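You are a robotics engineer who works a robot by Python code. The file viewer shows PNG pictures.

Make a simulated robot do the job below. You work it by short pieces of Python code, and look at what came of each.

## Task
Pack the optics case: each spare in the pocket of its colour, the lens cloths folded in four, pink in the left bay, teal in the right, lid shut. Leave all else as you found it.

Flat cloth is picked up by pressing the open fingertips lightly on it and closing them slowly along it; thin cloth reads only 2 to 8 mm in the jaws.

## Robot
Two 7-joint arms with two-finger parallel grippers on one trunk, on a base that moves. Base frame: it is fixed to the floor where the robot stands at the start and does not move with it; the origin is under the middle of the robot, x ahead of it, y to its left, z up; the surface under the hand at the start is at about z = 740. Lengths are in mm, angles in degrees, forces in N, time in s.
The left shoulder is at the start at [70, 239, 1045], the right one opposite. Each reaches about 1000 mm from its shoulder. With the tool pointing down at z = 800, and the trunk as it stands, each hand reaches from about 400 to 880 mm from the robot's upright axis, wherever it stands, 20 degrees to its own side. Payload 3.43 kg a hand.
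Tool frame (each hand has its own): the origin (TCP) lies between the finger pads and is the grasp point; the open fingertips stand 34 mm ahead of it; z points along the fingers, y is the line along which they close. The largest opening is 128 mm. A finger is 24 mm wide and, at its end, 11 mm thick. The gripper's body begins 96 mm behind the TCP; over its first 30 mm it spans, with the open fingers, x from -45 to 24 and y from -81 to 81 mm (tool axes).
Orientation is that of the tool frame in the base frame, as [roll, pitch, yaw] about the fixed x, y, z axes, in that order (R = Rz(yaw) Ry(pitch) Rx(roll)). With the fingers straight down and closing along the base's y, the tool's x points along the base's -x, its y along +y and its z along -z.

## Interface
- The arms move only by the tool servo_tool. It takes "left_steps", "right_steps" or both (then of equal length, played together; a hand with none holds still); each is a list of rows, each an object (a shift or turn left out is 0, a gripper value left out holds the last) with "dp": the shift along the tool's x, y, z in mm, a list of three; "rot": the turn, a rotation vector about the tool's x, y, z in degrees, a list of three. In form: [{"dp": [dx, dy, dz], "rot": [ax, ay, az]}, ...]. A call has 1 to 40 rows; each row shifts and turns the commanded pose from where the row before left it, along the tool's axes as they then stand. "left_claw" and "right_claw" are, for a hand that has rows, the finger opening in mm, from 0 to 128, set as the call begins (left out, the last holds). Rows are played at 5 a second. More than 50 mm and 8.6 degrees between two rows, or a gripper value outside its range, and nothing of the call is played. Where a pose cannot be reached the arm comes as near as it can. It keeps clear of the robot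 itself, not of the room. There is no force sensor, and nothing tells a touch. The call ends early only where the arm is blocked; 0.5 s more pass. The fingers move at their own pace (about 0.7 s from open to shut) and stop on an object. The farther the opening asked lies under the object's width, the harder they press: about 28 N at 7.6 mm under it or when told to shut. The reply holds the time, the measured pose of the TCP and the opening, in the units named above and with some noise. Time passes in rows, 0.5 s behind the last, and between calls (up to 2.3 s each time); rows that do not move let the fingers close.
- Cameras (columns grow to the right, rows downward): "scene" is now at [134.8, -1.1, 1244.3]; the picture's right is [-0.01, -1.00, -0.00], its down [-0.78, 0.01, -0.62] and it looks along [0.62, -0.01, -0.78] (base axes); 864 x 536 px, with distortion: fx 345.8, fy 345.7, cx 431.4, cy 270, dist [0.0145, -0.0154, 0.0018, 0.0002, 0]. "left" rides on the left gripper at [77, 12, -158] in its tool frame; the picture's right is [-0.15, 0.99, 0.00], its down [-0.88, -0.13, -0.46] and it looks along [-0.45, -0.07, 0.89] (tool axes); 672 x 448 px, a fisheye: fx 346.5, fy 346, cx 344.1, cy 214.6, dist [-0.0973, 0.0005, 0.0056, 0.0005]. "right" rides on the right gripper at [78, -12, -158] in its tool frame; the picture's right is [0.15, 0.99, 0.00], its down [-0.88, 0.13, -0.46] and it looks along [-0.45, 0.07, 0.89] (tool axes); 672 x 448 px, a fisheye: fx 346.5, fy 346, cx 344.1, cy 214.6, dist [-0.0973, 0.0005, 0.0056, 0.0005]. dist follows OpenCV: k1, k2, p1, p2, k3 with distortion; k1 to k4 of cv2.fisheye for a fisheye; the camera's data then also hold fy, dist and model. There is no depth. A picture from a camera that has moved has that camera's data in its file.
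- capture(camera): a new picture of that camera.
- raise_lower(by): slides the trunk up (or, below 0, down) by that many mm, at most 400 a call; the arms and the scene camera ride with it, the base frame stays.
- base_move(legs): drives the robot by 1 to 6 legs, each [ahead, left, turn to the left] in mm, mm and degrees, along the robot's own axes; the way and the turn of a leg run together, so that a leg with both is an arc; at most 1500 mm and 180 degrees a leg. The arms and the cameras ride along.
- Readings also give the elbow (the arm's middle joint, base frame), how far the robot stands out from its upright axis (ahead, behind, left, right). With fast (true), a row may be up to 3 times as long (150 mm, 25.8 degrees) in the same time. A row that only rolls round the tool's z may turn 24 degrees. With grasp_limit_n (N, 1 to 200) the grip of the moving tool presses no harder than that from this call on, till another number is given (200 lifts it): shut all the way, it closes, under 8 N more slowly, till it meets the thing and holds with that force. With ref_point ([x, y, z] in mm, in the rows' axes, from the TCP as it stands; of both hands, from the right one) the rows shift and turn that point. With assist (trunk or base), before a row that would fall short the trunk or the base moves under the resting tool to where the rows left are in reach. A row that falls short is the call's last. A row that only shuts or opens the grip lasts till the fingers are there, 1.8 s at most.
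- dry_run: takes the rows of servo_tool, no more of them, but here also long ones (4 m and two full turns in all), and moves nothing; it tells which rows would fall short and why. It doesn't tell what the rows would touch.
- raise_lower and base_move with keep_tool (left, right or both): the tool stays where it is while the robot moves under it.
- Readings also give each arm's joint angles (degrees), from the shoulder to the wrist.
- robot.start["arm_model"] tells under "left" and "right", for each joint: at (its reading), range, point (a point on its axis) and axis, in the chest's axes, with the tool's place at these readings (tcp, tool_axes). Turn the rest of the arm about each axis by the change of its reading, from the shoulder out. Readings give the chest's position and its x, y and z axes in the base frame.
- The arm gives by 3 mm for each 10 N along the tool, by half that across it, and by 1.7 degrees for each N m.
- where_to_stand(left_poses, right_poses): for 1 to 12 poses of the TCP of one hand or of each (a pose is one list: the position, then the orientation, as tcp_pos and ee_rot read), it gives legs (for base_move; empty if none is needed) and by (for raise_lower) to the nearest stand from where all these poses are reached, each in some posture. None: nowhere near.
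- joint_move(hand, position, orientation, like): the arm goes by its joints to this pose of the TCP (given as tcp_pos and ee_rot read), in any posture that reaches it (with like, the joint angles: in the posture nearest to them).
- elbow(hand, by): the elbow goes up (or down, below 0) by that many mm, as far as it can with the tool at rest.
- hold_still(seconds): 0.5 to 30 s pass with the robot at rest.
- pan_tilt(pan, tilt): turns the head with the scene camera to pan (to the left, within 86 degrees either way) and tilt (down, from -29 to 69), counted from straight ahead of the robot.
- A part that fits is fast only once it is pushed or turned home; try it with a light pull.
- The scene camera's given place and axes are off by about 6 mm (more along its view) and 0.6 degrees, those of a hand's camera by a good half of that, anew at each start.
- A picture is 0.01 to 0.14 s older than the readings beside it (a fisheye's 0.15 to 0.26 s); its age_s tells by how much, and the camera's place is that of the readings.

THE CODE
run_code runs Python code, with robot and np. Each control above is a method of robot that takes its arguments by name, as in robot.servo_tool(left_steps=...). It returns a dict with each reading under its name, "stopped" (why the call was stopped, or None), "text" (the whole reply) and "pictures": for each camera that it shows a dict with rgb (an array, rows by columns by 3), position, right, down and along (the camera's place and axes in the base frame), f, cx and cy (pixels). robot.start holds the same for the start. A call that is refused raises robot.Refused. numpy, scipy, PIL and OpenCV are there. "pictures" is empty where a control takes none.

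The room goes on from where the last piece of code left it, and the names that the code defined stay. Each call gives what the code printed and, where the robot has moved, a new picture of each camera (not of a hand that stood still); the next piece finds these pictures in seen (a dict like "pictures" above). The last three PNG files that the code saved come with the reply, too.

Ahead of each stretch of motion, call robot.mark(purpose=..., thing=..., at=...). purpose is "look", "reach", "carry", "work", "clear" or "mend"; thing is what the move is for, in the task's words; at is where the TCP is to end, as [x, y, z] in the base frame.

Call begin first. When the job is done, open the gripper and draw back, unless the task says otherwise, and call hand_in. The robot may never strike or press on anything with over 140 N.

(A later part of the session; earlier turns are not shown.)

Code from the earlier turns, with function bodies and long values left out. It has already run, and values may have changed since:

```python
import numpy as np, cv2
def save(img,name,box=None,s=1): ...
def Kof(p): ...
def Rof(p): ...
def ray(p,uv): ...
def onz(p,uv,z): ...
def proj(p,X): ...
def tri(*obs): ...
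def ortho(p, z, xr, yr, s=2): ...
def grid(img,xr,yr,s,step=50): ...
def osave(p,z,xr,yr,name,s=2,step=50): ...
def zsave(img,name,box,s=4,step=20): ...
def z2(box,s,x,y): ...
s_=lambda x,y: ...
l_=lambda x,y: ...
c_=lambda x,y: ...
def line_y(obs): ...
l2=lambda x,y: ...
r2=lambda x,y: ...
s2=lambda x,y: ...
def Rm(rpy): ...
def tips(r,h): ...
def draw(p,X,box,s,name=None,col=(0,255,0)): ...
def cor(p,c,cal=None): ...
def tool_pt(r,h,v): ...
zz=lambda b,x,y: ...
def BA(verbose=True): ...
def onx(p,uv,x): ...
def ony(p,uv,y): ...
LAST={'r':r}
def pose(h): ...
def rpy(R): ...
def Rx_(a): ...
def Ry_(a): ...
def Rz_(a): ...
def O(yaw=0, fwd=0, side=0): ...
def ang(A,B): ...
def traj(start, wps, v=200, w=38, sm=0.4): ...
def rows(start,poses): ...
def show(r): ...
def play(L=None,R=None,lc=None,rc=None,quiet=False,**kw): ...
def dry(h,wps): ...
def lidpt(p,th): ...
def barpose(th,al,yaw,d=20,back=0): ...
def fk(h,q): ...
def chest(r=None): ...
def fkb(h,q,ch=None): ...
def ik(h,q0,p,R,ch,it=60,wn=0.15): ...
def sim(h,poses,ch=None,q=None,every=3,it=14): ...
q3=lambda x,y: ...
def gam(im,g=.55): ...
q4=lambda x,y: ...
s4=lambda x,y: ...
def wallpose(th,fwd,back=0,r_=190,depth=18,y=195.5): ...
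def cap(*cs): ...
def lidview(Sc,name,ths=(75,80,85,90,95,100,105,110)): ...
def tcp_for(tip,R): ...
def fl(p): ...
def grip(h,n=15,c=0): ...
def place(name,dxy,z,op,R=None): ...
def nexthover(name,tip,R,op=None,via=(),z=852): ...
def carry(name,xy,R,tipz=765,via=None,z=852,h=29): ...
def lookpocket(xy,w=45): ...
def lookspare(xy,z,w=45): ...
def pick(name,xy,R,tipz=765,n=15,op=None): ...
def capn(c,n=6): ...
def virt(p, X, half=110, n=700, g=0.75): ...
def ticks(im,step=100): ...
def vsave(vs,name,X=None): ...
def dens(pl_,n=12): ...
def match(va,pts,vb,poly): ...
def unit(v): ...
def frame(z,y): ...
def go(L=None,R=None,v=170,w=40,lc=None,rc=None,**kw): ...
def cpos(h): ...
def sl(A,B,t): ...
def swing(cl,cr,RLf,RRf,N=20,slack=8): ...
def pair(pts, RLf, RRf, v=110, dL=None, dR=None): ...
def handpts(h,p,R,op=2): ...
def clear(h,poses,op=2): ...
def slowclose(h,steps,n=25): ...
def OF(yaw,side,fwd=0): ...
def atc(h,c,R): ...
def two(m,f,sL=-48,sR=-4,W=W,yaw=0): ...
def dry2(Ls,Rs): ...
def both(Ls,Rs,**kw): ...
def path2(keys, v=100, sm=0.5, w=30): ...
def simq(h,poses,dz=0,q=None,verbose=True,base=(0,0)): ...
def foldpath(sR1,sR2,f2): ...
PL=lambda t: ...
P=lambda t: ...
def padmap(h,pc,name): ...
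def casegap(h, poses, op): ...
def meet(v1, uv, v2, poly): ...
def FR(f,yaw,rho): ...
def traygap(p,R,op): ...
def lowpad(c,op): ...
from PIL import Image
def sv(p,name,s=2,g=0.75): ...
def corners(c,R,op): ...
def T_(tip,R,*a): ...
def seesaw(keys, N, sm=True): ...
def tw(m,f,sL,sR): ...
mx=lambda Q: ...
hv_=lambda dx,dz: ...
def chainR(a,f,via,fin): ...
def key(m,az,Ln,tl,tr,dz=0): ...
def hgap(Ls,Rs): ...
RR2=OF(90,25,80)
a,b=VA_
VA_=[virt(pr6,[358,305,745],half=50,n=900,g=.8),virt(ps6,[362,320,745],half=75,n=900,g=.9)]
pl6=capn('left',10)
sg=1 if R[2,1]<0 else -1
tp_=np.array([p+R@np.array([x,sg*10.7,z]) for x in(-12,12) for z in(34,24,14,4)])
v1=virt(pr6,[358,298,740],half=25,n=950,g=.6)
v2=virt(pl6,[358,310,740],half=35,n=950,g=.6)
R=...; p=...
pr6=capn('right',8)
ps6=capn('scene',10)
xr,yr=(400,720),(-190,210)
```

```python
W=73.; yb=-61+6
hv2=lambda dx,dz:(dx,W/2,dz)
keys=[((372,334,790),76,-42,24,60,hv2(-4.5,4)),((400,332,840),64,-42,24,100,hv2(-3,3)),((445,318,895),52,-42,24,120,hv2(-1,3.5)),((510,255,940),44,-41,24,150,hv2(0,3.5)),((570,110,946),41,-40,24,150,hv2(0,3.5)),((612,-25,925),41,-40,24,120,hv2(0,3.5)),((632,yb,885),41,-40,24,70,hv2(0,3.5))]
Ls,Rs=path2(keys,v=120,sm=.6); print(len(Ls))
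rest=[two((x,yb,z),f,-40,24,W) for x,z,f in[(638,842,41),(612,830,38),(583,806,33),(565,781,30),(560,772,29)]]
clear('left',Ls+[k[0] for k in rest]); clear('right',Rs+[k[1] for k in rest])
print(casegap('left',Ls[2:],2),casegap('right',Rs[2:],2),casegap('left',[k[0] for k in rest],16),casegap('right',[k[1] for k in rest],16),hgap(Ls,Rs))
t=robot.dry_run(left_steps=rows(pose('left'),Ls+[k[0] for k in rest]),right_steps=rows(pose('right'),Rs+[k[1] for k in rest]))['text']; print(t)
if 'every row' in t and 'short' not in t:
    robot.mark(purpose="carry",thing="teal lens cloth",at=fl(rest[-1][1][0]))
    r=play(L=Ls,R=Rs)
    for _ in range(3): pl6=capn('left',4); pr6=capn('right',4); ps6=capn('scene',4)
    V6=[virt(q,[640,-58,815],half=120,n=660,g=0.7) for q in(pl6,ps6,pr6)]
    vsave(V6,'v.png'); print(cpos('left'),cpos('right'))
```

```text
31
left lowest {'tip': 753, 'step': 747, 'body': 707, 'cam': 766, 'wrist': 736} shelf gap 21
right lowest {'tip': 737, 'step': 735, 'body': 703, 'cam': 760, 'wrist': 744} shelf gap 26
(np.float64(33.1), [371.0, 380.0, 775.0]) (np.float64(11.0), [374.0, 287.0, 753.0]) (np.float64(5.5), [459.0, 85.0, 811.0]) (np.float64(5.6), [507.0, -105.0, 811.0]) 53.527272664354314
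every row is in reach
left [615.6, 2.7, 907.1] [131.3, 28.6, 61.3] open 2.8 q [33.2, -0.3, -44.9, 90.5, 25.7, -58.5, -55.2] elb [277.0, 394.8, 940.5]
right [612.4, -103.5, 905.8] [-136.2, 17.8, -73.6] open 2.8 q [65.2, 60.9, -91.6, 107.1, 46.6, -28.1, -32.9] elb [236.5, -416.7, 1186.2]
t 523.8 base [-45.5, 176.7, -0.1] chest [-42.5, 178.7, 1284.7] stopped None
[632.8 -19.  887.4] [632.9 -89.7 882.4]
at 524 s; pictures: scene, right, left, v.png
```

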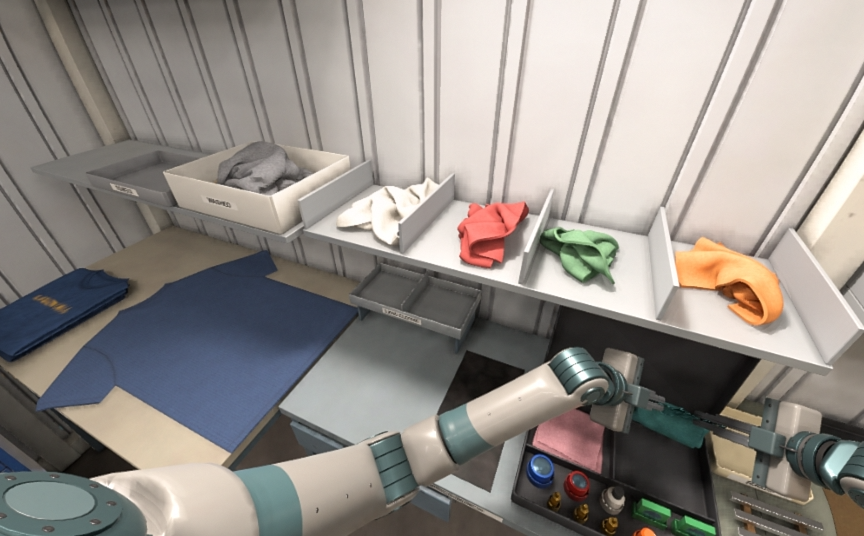

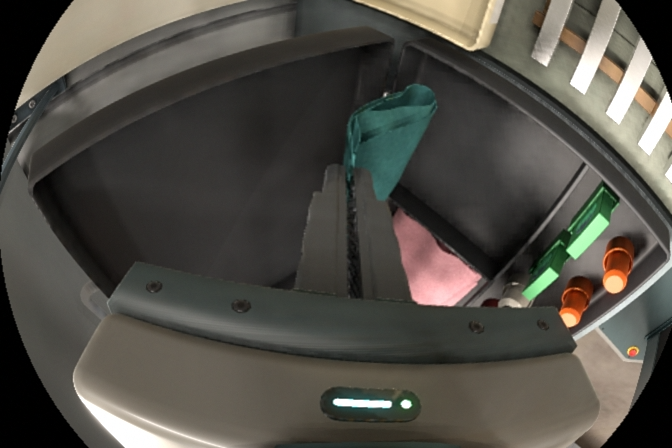

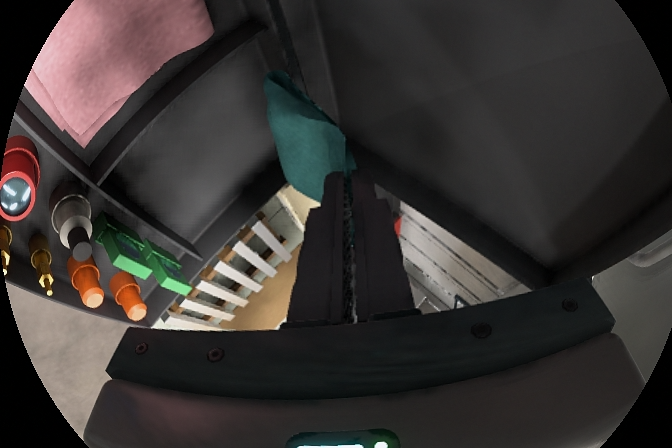

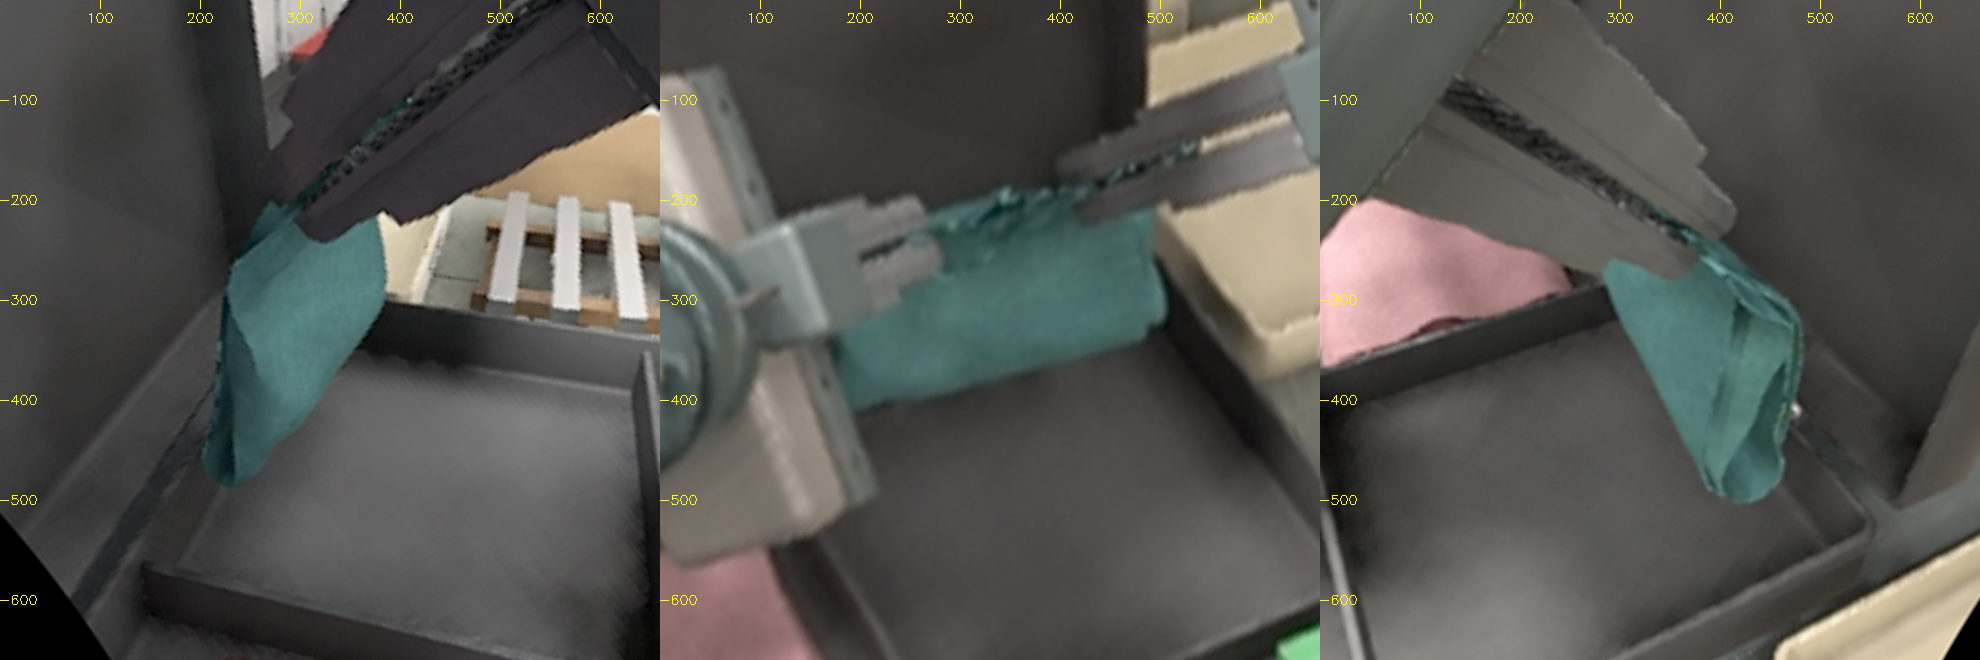

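```python
a,b,c=V6
print('right end',tri((c,(428,502)),(b,(497,322))),tri((c,(395,485)),(b,(480,338))))
print('left end',meet(a,(228,487),b,[(150,420),(185,412),(300,385)]))
print('left end z',[onz(a,(228,487),z).round() for z in(770,778,785)])
```

```text
right end (array([ 638.3, -125.8,  790.8]), [3.7, 3.7]) (array([ 632.4, -115.5,  792. ]), [3.0, 3.0])
left end (array([672.8, -28.6, 755.1]), np.float64(0.4))
left end z [array([666., -15., 770.]), array([663.,  -8., 778.]), array([659.,  -2., 785.])]
at 524 s; pictures: none, as the robot has not moved
```

```python
keys=[((640,yb,858),41,-40,24,55,hv2(-7,3)),((639,yb,832),40,-40,24,45,hv2(-7,3)),((614,yb,821),38,-40,24,55,hv2(-6,2)),((586,yb,802),33,-40,24,55,hv2(-5,1)),((568,yb,783),30,-40,24,45,hv2(-4,1)),((561,yb,775),29,-40,24,30,hv2(-3.5,1))]
Ls,Rs=path2(keys,v=60,sm=.4); print(len(Ls),casegap('left',Ls,2),casegap('right',Rs,2)); clear('left',Ls); clear('right',Rs)
r=both(Ls,Rs)
for _ in range(2): pl6=capn('left',4); pr6=capn('right',4); ps6=capn('scene',6)
xr,yr=(500,700),(-170,50)
Image.fromarray(np.hstack([grid(gam(ortho(q,750,xr,yr,3),.7),xr,yr,3,step=20) for q in(pl6,ps6,pr6)])).save('o.png')
V6=[virt(q,[600,-58,760],half=110,n=660,g=0.7) for q in(pl6,ps6,pr6)]
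vsave(V6,'v.png'); print(cpos('left'),cpos('right'))
```

```text
18 (np.float64(9.5), [456.0, 85.0, 815.0]) (np.float64(18.9), [556.0, -102.0, 764.0])
left lowest {'tip': 763, 'step': 788, 'body': 816, 'cam': 834, 'wrist': 908} shelf gap 50
right lowest {'tip': 764, 'step': 794, 'body': 836, 'cam': 876, 'wrist': 941} shelf gap 45
left [542.9, 3.4, 799.3] [143.9, 34.3, 67.7] open 2.8 q [24.9, 0.7, -46.6, 87.9, 29.1, -56.9, -54.2] elb [226.4, 403.5, 905.9]
right [548.5, -105.5, 799.4] [-148.7, 20.8, -77.8] open 2.8 q [61.1, 59.0, -98.6, 103.5, 52.3, -26.0, -34.7] elb [235.2, -411.2, 1161.6]
t 527.7 base [-45.5, 176.7, -0.1] chest [-43.0, 178.6, 1284.5] stopped None
[555.6 -18.5 776.6] [563.6 -91.7 772.2]
at 528 s; pictures: scene, right, left, o.png, v.png
```

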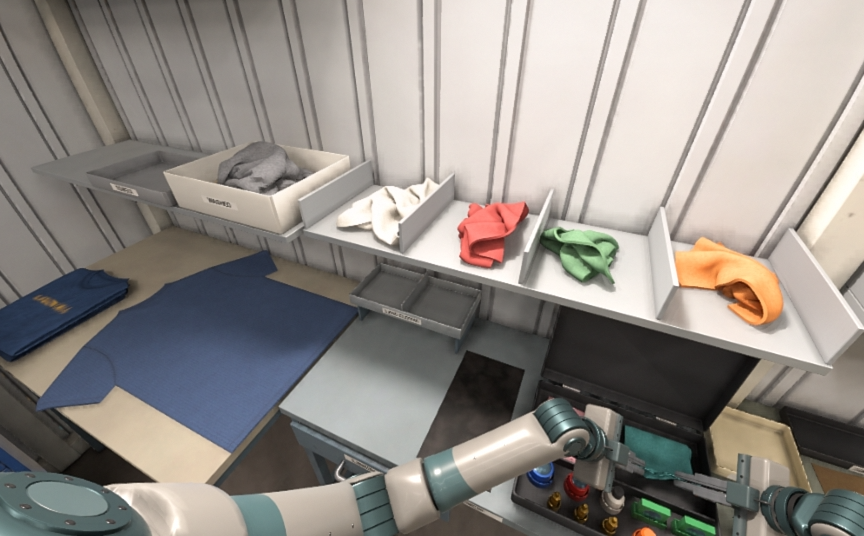

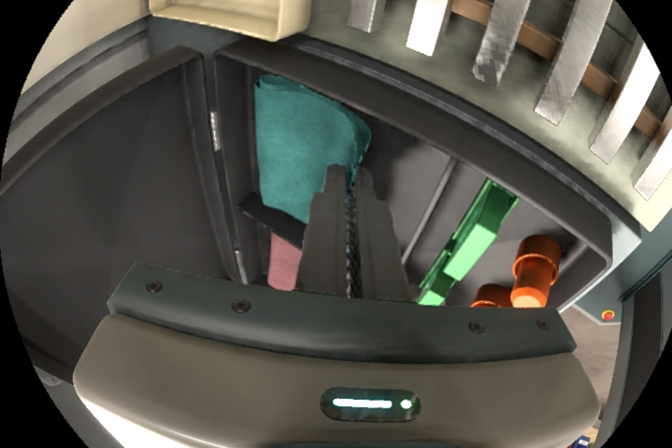

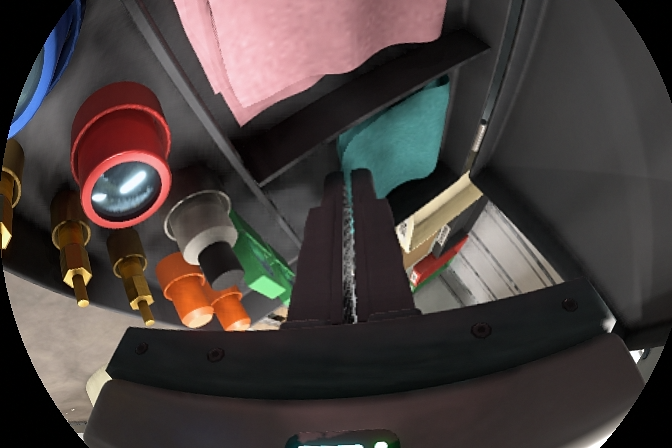

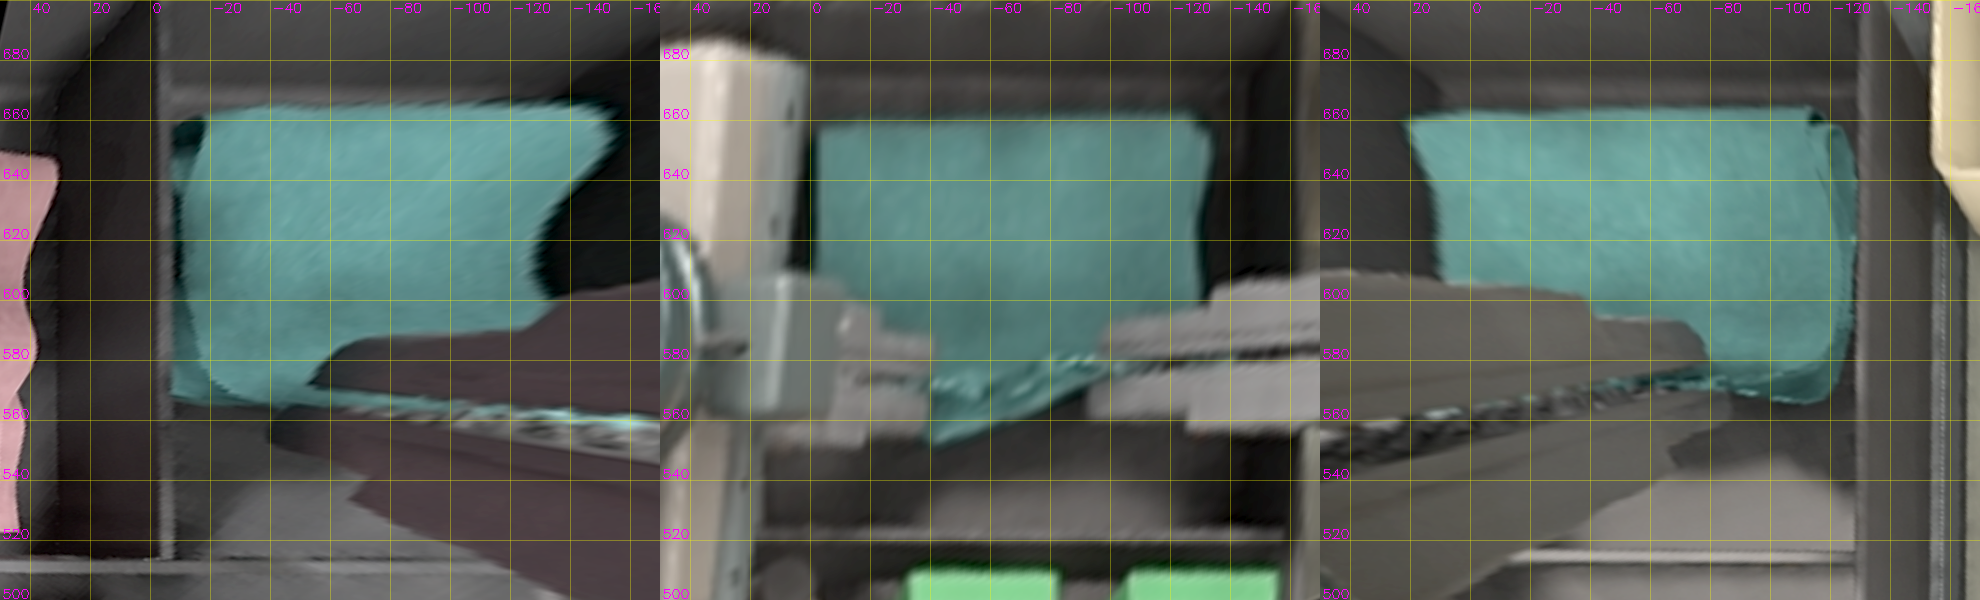

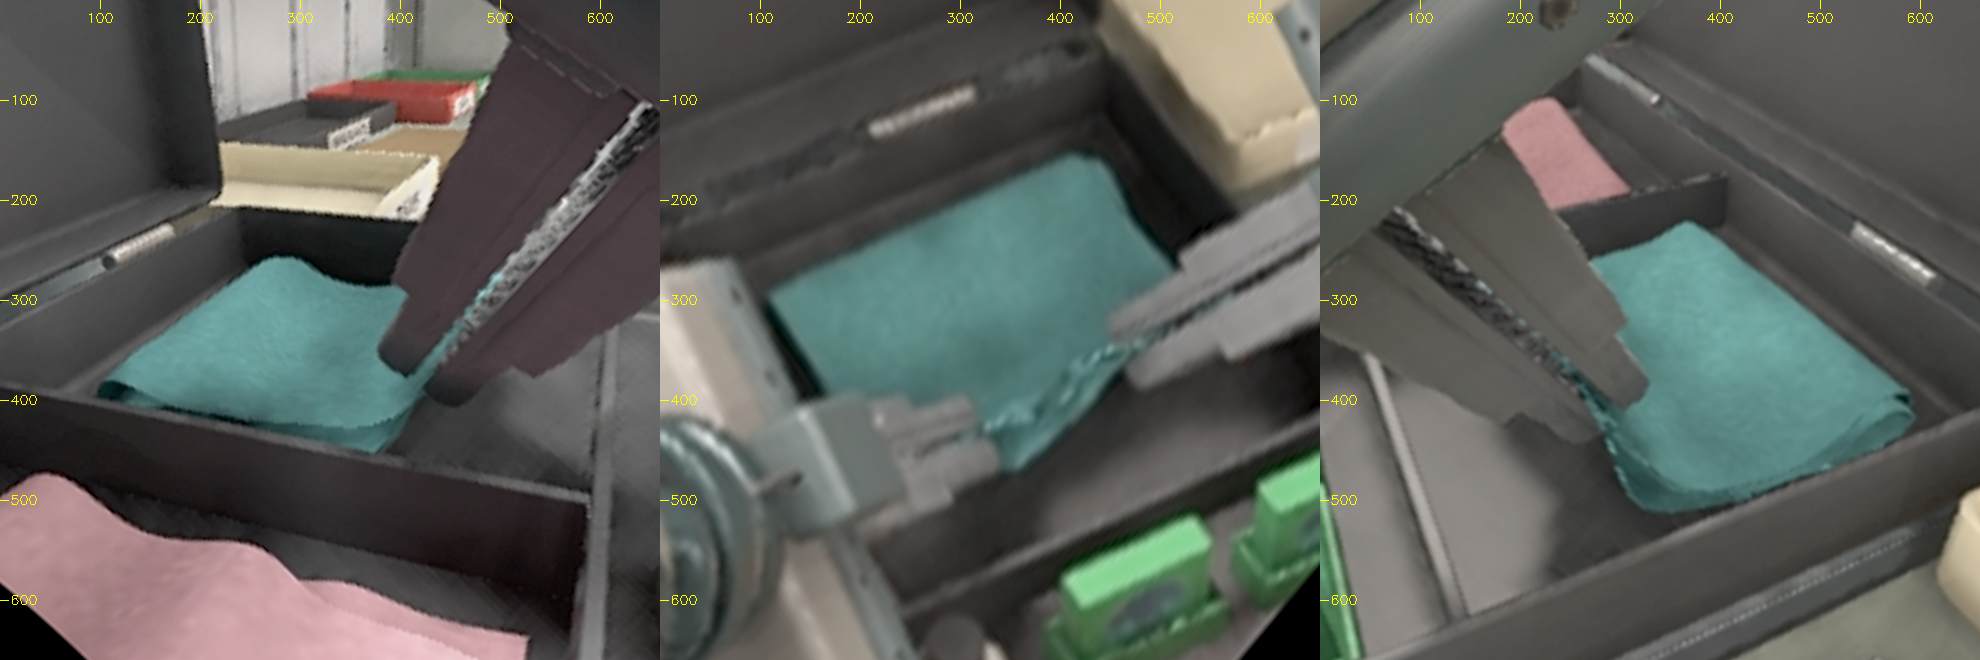

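```python
kL=atc('left',(549,-18.5,771),OF(-90,-40,27)); kR=atc('right',(555,-91.5,766),OF(90,24,31))
print(casegap('left',[kL],14),casegap('right',[kR],14))
r=go(L=[kL+(18,)],R=[kR+(18,)])
pL,RL=pose('left'); pR,RR=pose('right')
wl=[(pL+[-1,0,1],RL,4),(pL-RL[:,2]*22+[-3,0,0],RL,50),(pL-RL[:,2]*60+[-3,0,12],RL,90)]
wr=[(pR+[-1,0,1],RR,4),(pR-RR[:,2]*22+[-3,0,0],RR,50),(pR-RR[:,2]*60+[-3,0,6],RR,90)]
print(casegap('left',[w_[:2] for w_ in wl],14),casegap('right',[w_[:2] for w_ in wr],14))
robot.mark(purpose="clear",thing="teal lens cloth",at=fl(wr[-1][0]))
r=go(L=wl,R=wr,lc=14,rc=14)
for _ in range(2): pl6=capn('left',4); pr6=capn('right',4); ps6=capn('scene',8)
xr,yr=(490,700),(-170,50)
Image.fromarray(np.hstack([grid(gam(ortho(q,750,xr,yr,3),.7),xr,yr,3,step=20) for q in(pl6,ps6,pr6)])).save('o.png')
V6=[virt(q,[590,-58,755],half=110,n=660,g=0.7) for q in(pl6,ps6,pr6)]
vsave(V6,'v.png')
```

```text
(np.float64(-10.8), [507.0, 15.0, 794.0]) (np.float64(-11.1), [507.0, -100.0, 794.0])
left [538.7, 2.6, 793.4] [146.5, 34.9, 69.0] open 2.8 q [25.0, 0.5, -46.6, 87.3, 30.0, -58.2, -53.6] elb [222.0, 399.8, 907.1]
right [539.6, -104.4, 793.2] [-147.2, 20.7, -77.3] open 2.8 q [57.7, 59.7, -96.3, 104.7, 46.4, -25.5, -31.4] elb [225.3, -411.9, 1155.7]
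t 529.2 base [-45.5, 176.7, -0.1] chest [-42.9, 178.7, 1284.5] stopped None
(np.float64(-11.5), [506.0, 30.0, 793.0]) (np.float64(-10.3), [507.0, -112.0, 795.0])
left [515.8, 43.3, 846.6] [146.5, 34.8, 69.1] open 13.7 q [23.7, 5.0, -44.6, 101.1, 30.6, -67.5, -49.8] elb [213.8, 435.6, 904.7]
right [508.9, -128.9, 847.1] [-146.9, 20.7, -77.2] open 14.0 q [61.2, 67.7, -96.5, 113.8, 49.7, -28.0, -33.3] elb [187.3, -442.2, 1189.3]
t 531.6 base [-45.5, 176.7, -0.1] chest [-42.7, 178.6, 1284.9] stopped None
at 532 s; pictures: scene, right, left, o.png, v.png
```

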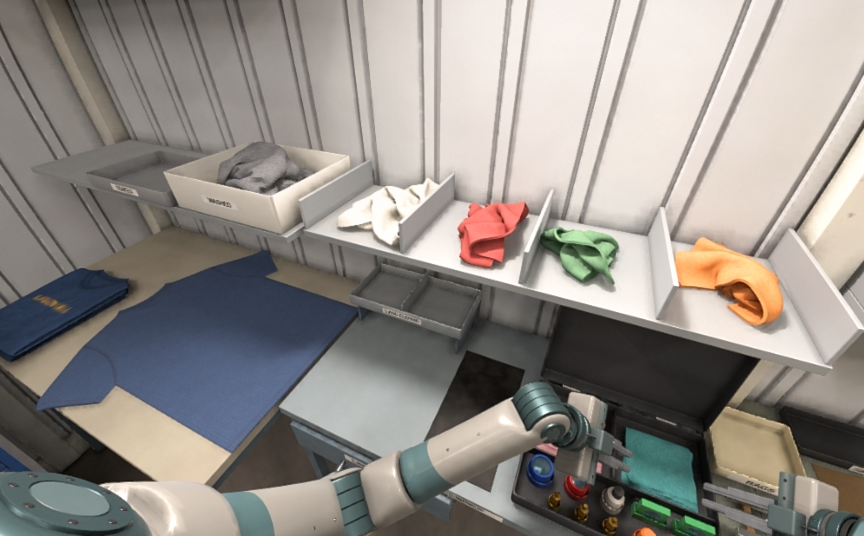

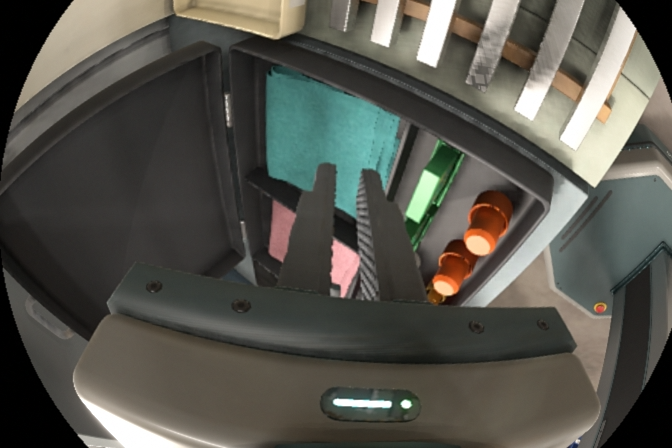

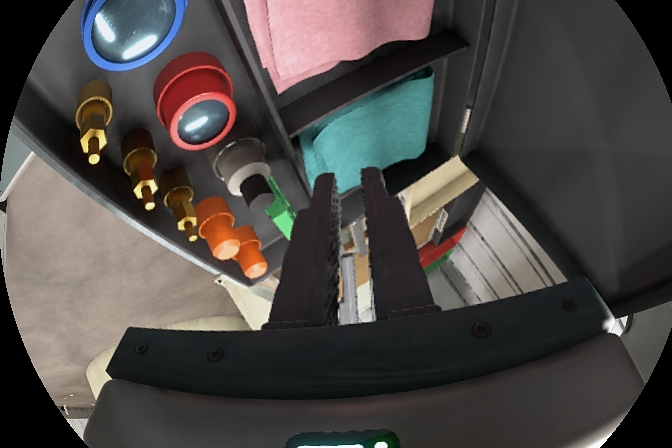

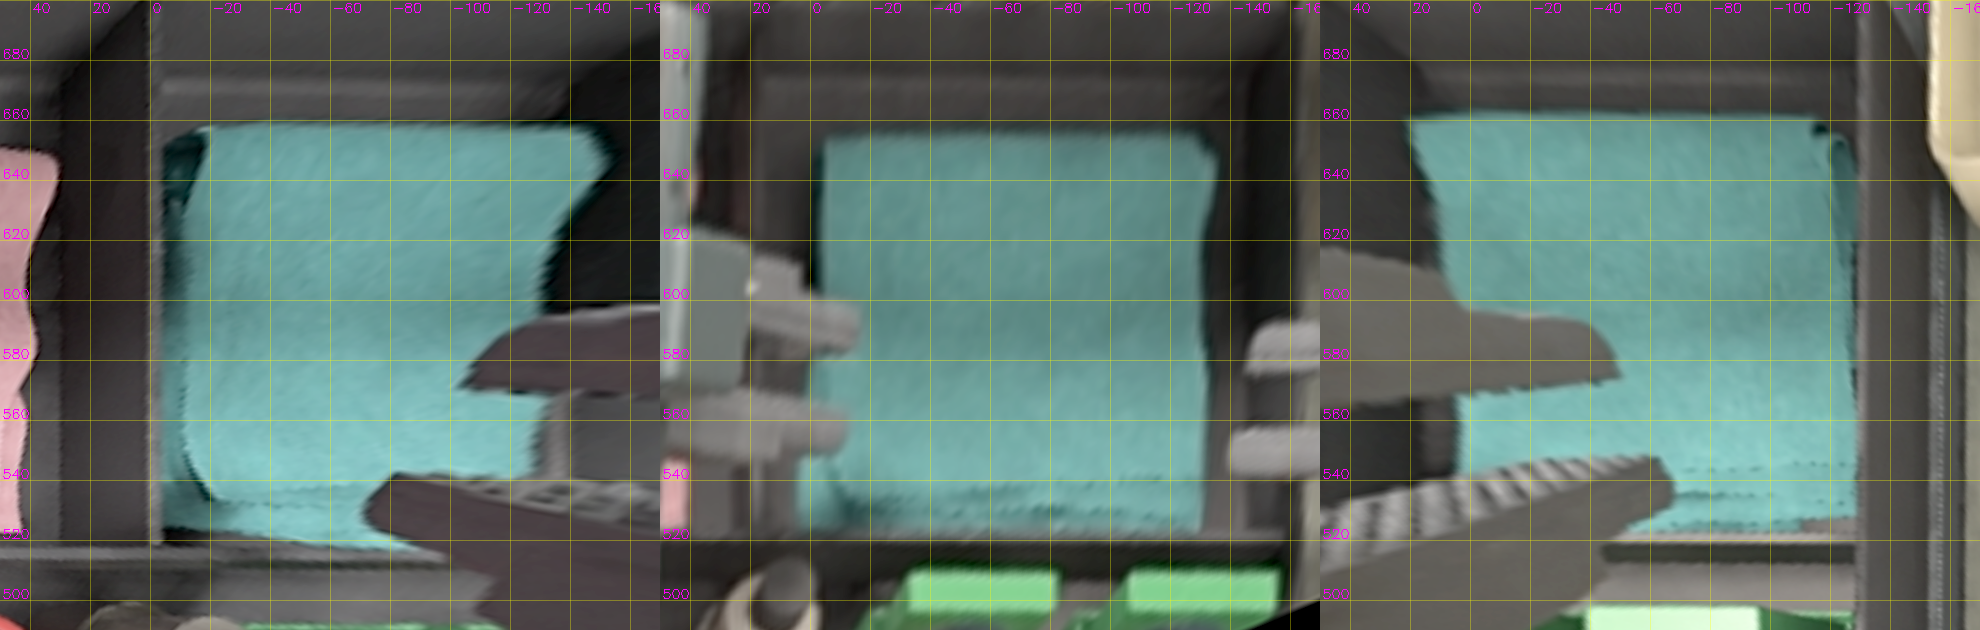

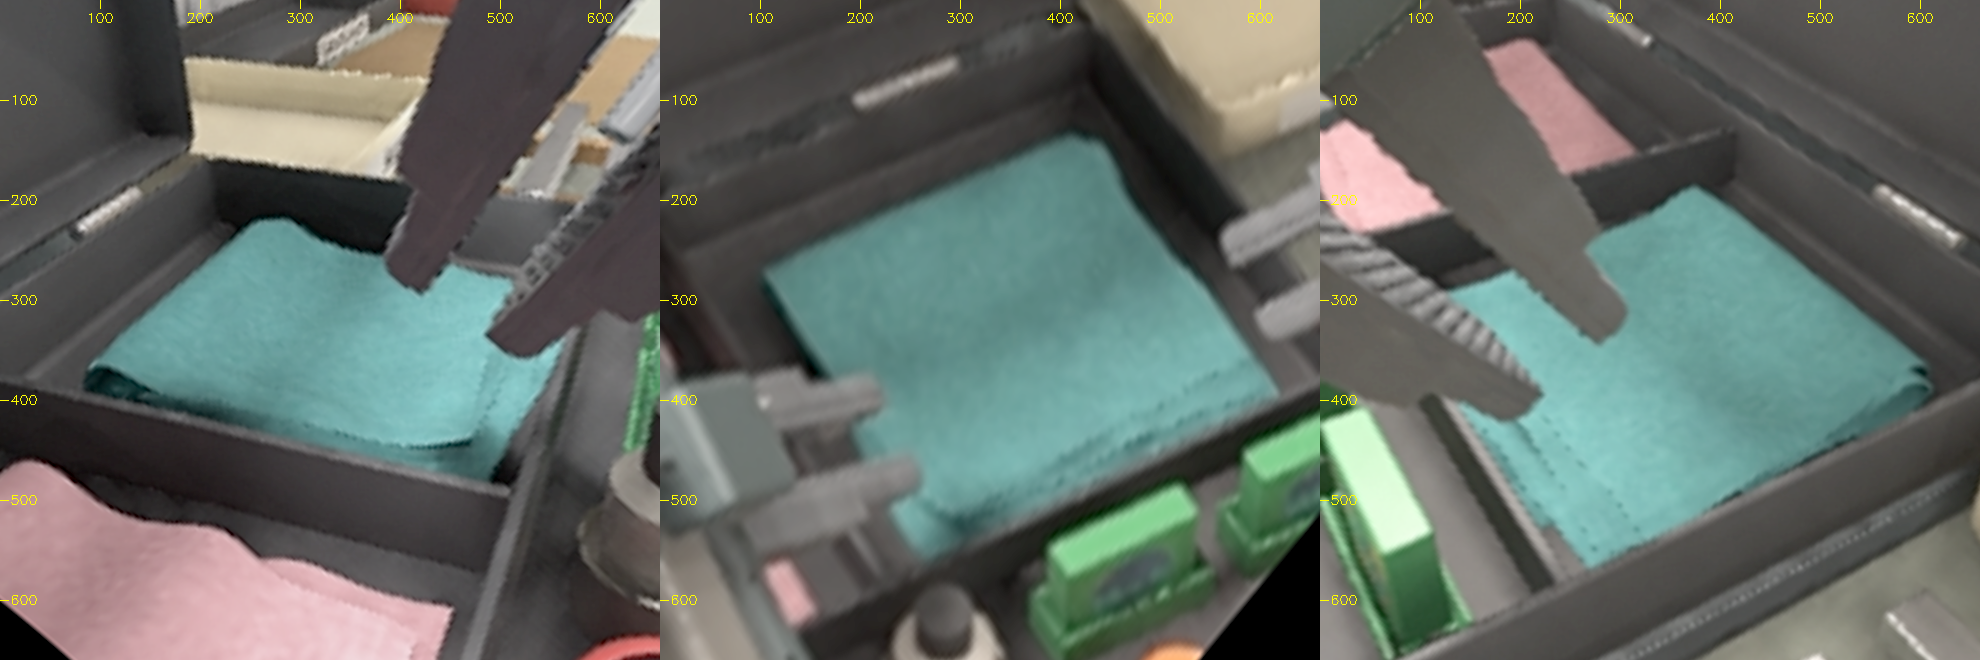

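```python
DZ=100
def wp_(th,fwd,back=0): return wallpose(th,fwd,back=back,y=197.3,depth=17)
fw=lambda th: np.interp(th,[60,79,97],[92,85,74])
alf=lambda th: np.interp(th,[0,60],[-35,-25])
pL,RL=pose('left'); pR,RR=pose('right')
seqL=[(pL+[0,0,DZ],RL),wp_(96.5,74,110),wp_(96.5,74,45)]+[wp_(t,fw(t)) for t in(96.5,85,72,60)]+[wp_(60,92,50)]
seqR=[(pR+[0,0,DZ],RR),barpose(60,-25,90,22,60)]+[barpose(t,alf(t),90,22) for t in(60,45,30,15,0)]+[barpose(0,-35,90,22,50)]
_=simq('left',seqL,dz=DZ); _=simq('right',seqR,dz=DZ)
clear('left',seqL,32); clear('right',seqR,22)
print(robot.dry_run(right_steps=rows(pose('right'),seqR[1:]))['text'])
print(robot.where_to_stand(left_poses=[fl(np.r_[p,rpy(R)]) for p,R in seqL[2:7]],right_poses=[fl(np.r_[p,rpy(R)]) for p,R in seqR[1:7]]).get('text'))
```

```text
l [516.  43. 947.] q [ 29.   9. -52. 101.  33. -63. -42.] err 0 0 elb [ 247.  463. 1022.] wr [ 434.  195. 1108.]
l [ 584.  197. 1004.] q [  9.   2. -39. 107. -43. -57.  47.] err 0 0 elb [116. 410. 966.] wr [ 358.  197. 1069.]
l [647. 197. 986.] q [ 19.   5. -44.  96. -40. -56.  57.] err 0 0 elb [185. 432. 988.] wr [ 420.  197. 1051.]
l [690. 197. 973.] q [ 25.   6. -47.  87. -39. -54.  64.] err 0 0 elb [ 227.  438. 1008.] wr [ 463.  197. 1037.]
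l [651. 197. 973.] q [ 21.   8. -51.  90. -52. -54.  74.] err 0 0 elb [197. 453. 994.] wr [ 418.  197. 1008.]
l [608. 197. 964.] q [ 16.   9. -54.  92. -65. -54.  83.] err 0 0 elb [163. 463. 982.] wr [372. 197. 974.]
l [571. 197. 948.] q [ 13.  10. -57.  91. -76. -56.  92.] err 0 0 elb [137. 470. 975.] wr [335. 197. 939.]
l [521. 197. 946.] q [  8.  12. -58.  96. -79. -58.  91.] err 0 0 elb [101. 480. 968.] wr [285. 197. 938.]
r [ 509. -129.  947.] q [ 52.  67. -85. 113.  53. -31. -39.] err 0 0 elb [ 178. -443. 1267.] wr [ 399. -226. 1132.]
r [ 475.   26. 1087.] q [ 28.  36. -64. 142. -20. -95. -24.] err 0 0 elb [ 207. -288. 1071.] wr [ 261.   25. 1187.]
r [ 529.   26. 1062.] q [ 24.  33. -55. 132. -17. -84. -29.] err 0 0 elb [ 193. -270. 1050.] wr [ 315.   25. 1161.]
r [ 463.   26. 1017.] q [ 10.  31. -51. 136. -25. -82. -33.] err 0 0 elb [ 109. -259. 1014.] wr [ 253.   25. 1126.]
r [411.  26. 957.] q [ -2.  30. -49. 134. -32. -74. -32.] err 0 0 elb [  27. -251. 1000.] wr [ 206.   25. 1075.]
r [376.  26. 886.] q [-10.  29. -48. 126. -38. -66. -27.] err 0 0 elb [ -21. -248. 1001.] wr [ 177.   25. 1013.]
r [361.  26. 808.] q [-11.  28. -49. 115. -42. -58. -19.] err 0 0 elb [ -33. -240.  999.] wr [168.  25. 943.]
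r [321.  26. 836.] q [-15.  30. -51. 122. -45. -63. -20.] err 0 0 elb [ -60. -254. 1010.] wr [127.  25. 972.]
left lowest {'tip': 904, 'step': 930, 'body': 914, 'cam': 839, 'wrist': 889} shelf gap 44
right lowest {'tip': 770, 'step': 788, 'body': 808, 'cam': 882, 'wrist': 894} shelf gap 37
right hand would fall short: row 1, 2, 3, 4, 5 (row 1: joint 4 at its end (1 is at the shoulder); short by 104.0 mm and 15.0 degrees; another posture of the arm reaches the last pose; with assist the robot looks for a place from which the rows are in reach)
legs: []
by: 100.0
at 532 s; pictures: scene
```

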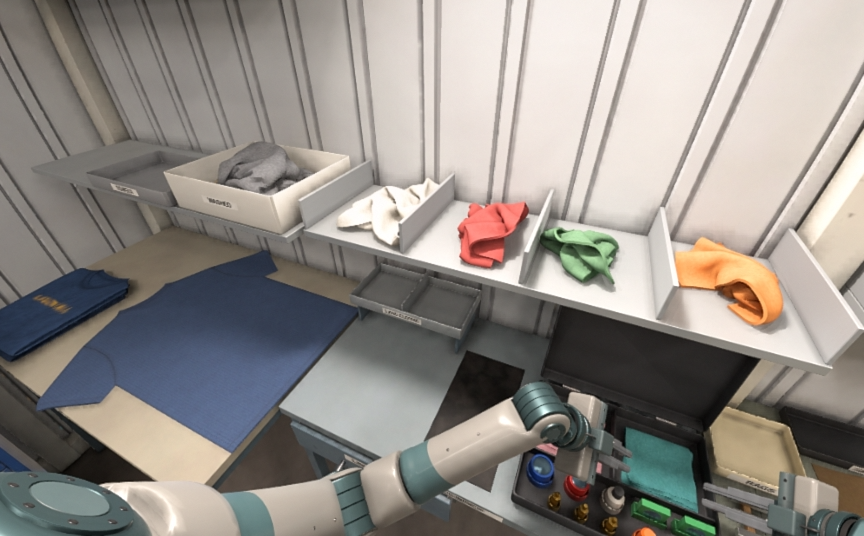

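```python
robot.mark(purpose="clear",thing="teal lens cloth",at=fl(pose('right')[0]+[0,0,120]))
r=robot.raise_lower(by=120); LAST['r']=r; show(r)
for _ in range(2): pl6=capn('left',6); pr6=capn('right',6); ps6=capn('scene',8)
sv(pr6,'r.png',2,.7); sv(pl6,'l.png',2,.7)
xr,yr=(390,720),(-190,230)
Image.fromarray(grid(gam(ortho(ps6,746,xr,yr,3),.6),xr,yr,3,step=50)).save('o2.png')
```

```text
left [515.6, 43.0, 966.4] [146.6, 34.8, 69.1] open 13.7 q [23.5, 5.0, -44.4, 101.2, 30.6, -67.6, -50.0] elb [215.3, 433.4, 1020.8]
right [508.3, -130.2, 966.2] [-146.9, 20.7, -77.2] open 14.0 q [61.5, 67.6, -97.0, 113.7, 49.5, -27.8, -33.1] elb [188.9, -443.8, 1308.6]
t 533.7 base [-45.5, 176.7, -0.1] chest [-41.5, 178.7, 1405.4] stopped None
at 534 s; pictures: scene, right, left, r.png, l.png, o2.png
```

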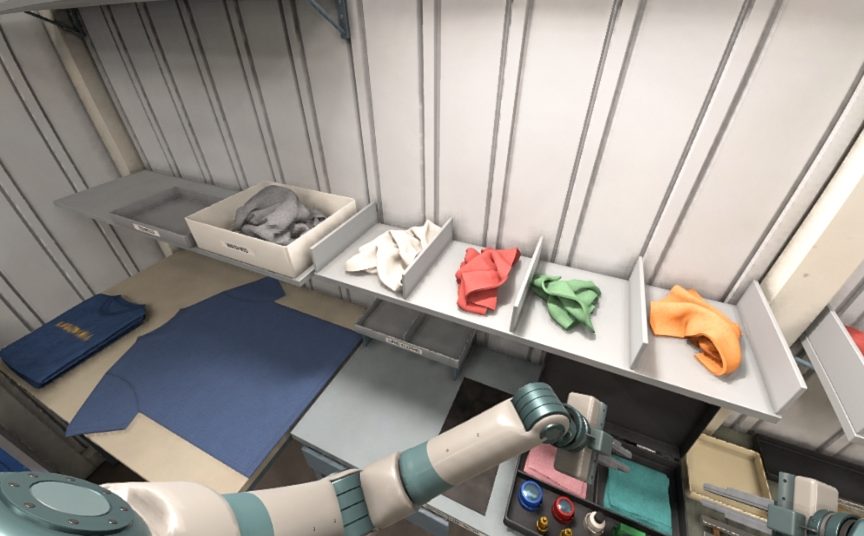

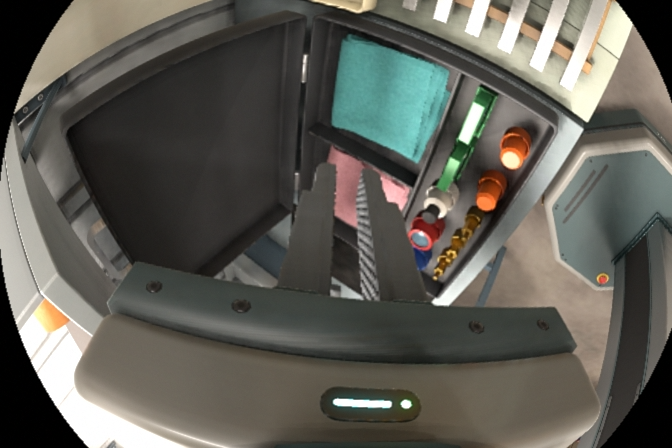

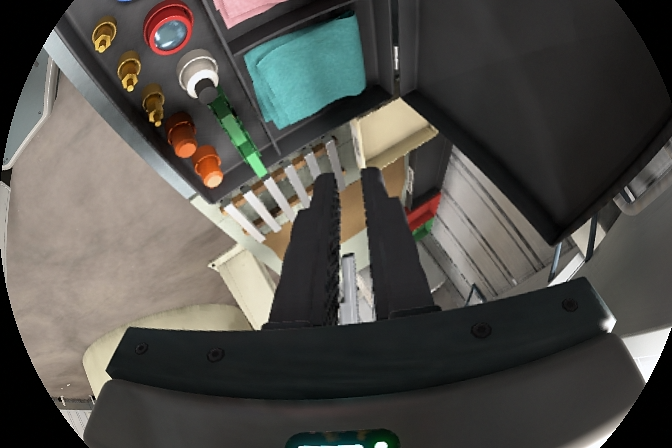

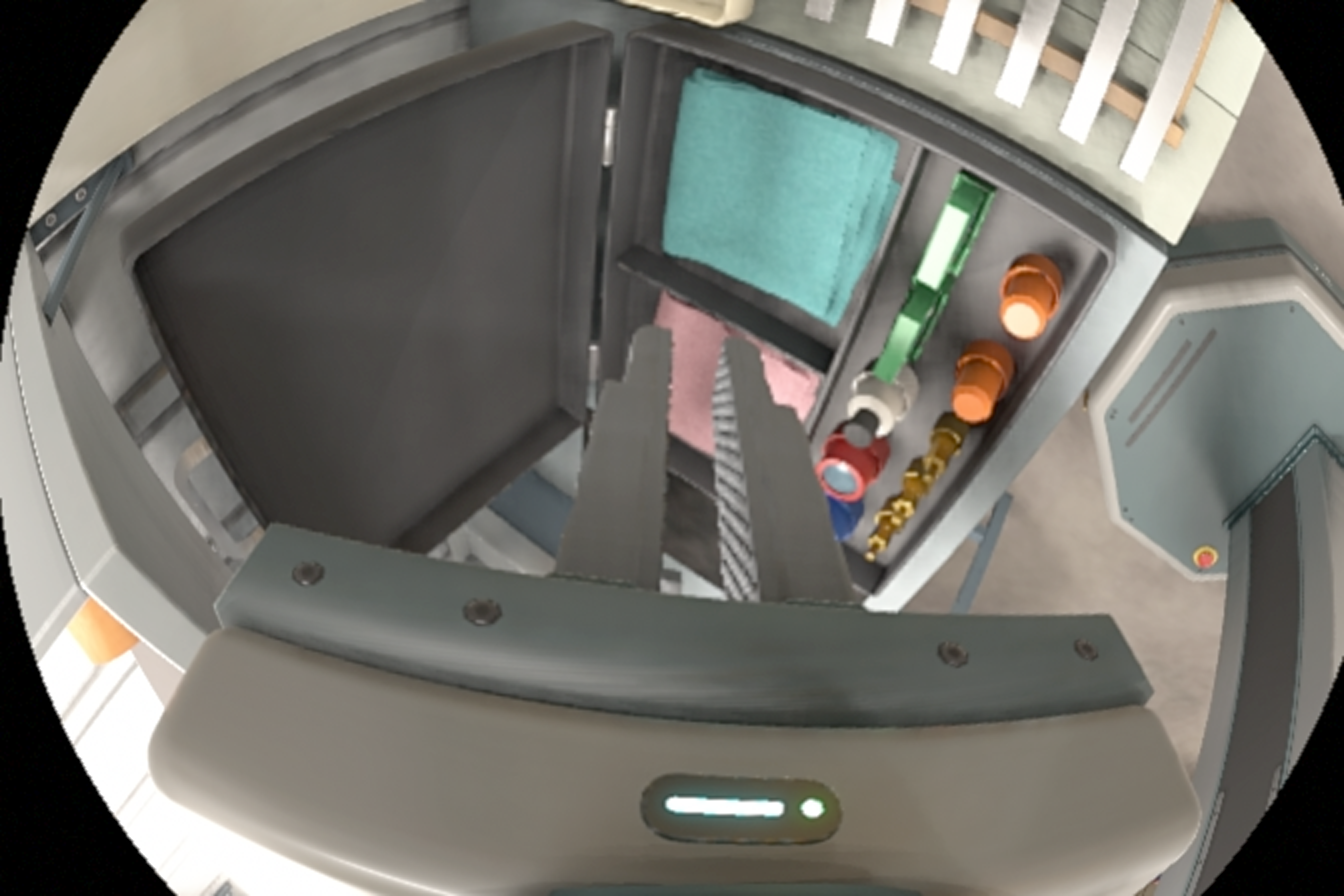

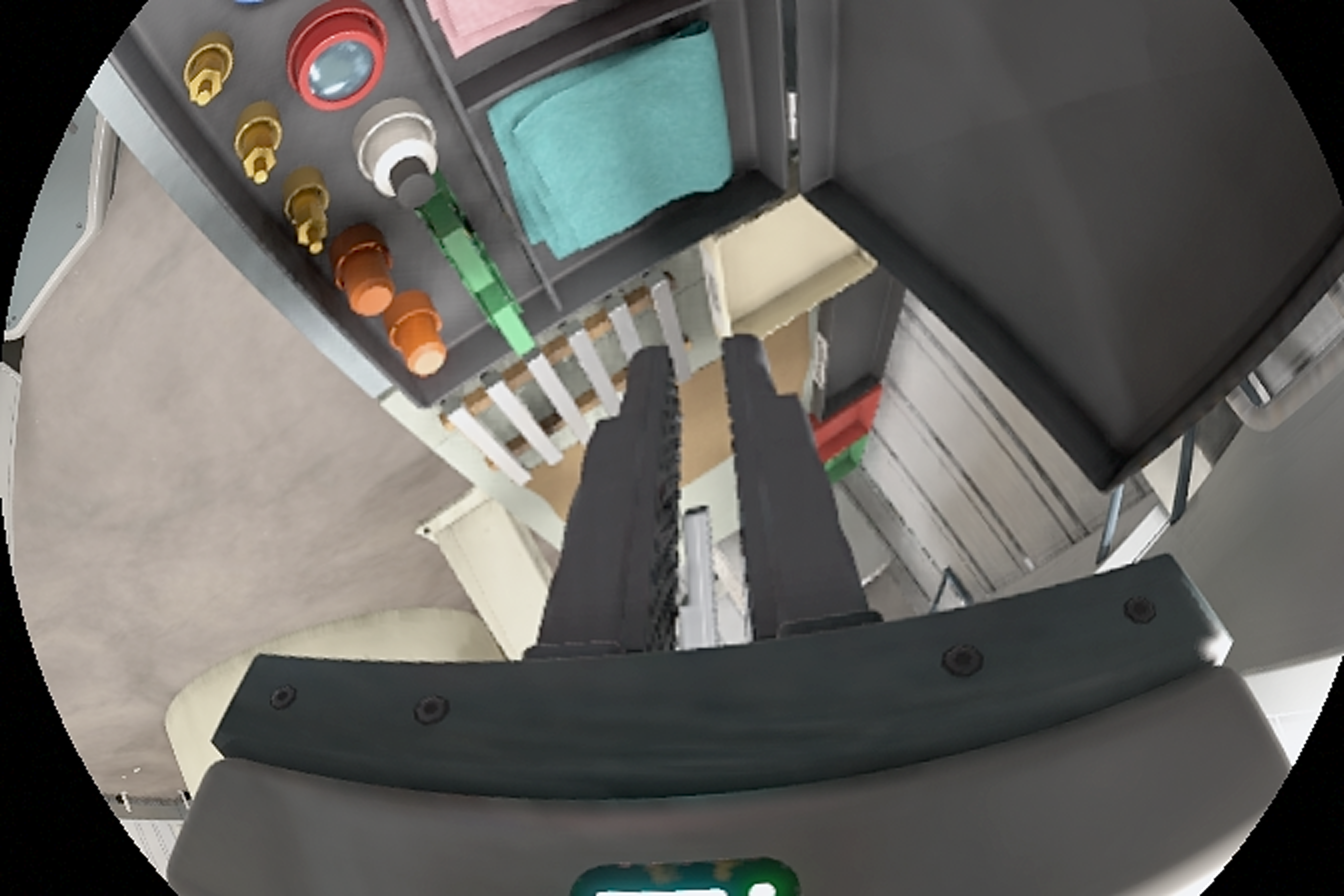

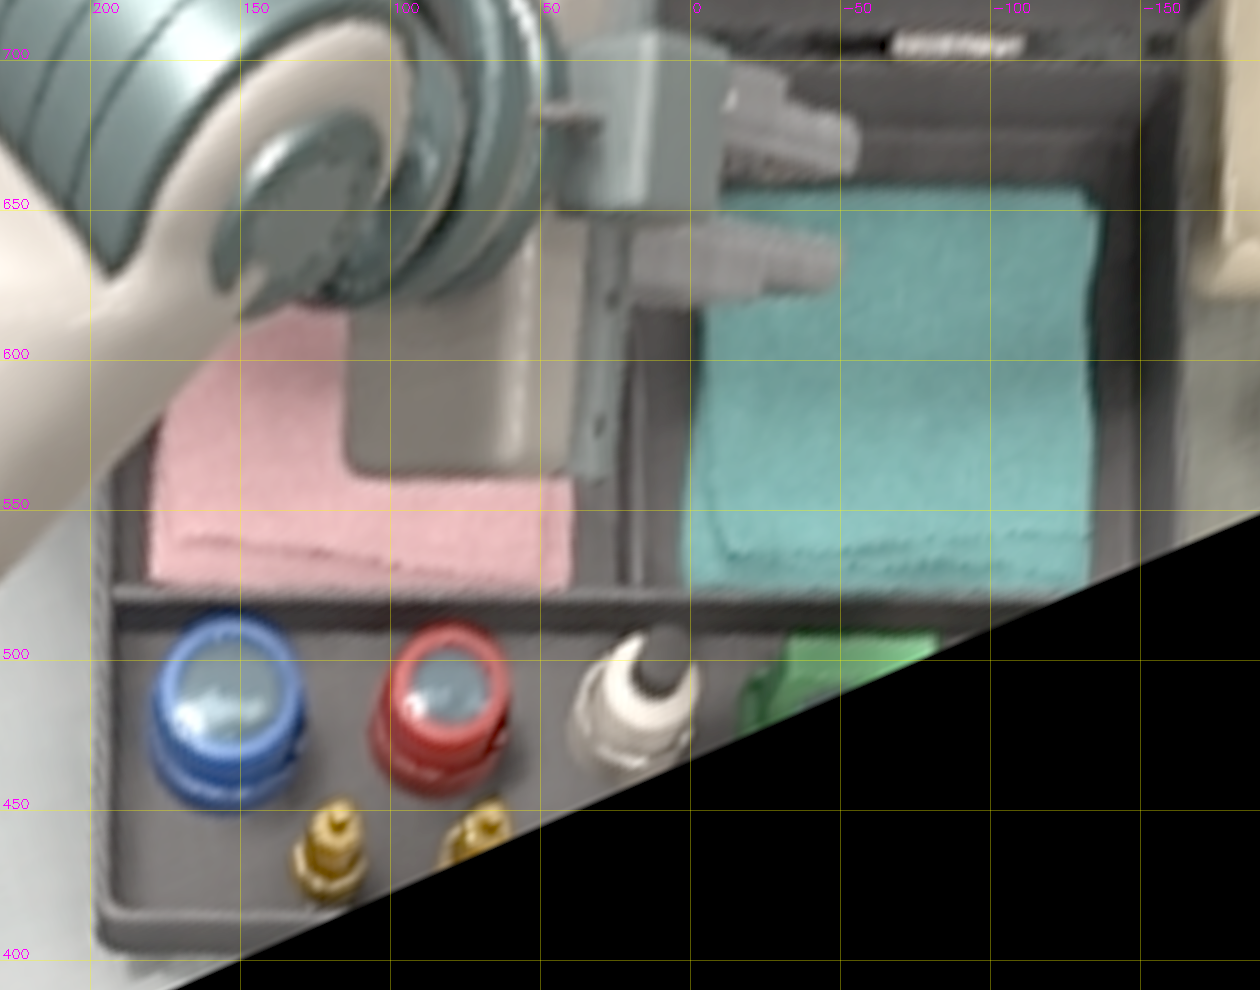

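```python
X,e=tri((pl6,(1108/2,488/2)),(pr6,(135/2,265/2))); print(X,e,np.degrees(np.arctan2(X[2]-777,687-X[0])),np.hypot(X[2]-777,687-X[0]))
th0=96.8
pL,RL=pose('left'); pR,RR=pose('right')
preL=wp_(th0,74,45)
wl=[(np.array([540,130,990.]),sl(RL,preL[1],.5)),wp_(th0,74,110),preL]
waitR=barpose(60,-25,90,22,62)
wr=[(np.array([480,-60,1040.]),sl(RR,waitR[1],.6)),waitR]
psl=traj(pose('left'),wl,v=130,w=38); psr=traj(pose('right'),wr,v=90,w=25); print(len(psl),len(psr))
n=max(len(psl),len(psr)); psl+= [psl[-1]]*(n-len(psl)); psr+=[psr[-1]]*(n-len(psr))
clear('left',psl,32); clear('right',psr,22); print(hgap(psl,psr))
tl=[wp_(t,fw(t)) for t in(th0,85,72,60)]; tr_=[barpose(t,alf(t),90,22) for t in(60,45,30,15,0)]
print(robot.dry_run(left_steps=rows(pose('left'),psl+tl+[tl[-1]]*5),right_steps=rows(pose('right'),psr+[psr[-1]]*4+tr_))['text'])
```

```text
[ 710.9 -143.8 1051.7] [1.9, 1.9] 94.97244085438328 275.7377377146625
17 14
left lowest {'tip': 925, 'step': 950, 'body': 983, 'cam': 929, 'wrist': 1002} shelf gap 39
right lowest {'tip': 927, 'step': 956, 'body': 1000, 'cam': 1042, 'wrist': 1105} shelf gap 58
94.32069099191342
every row is in reach
at 534 s; pictures: scene
```

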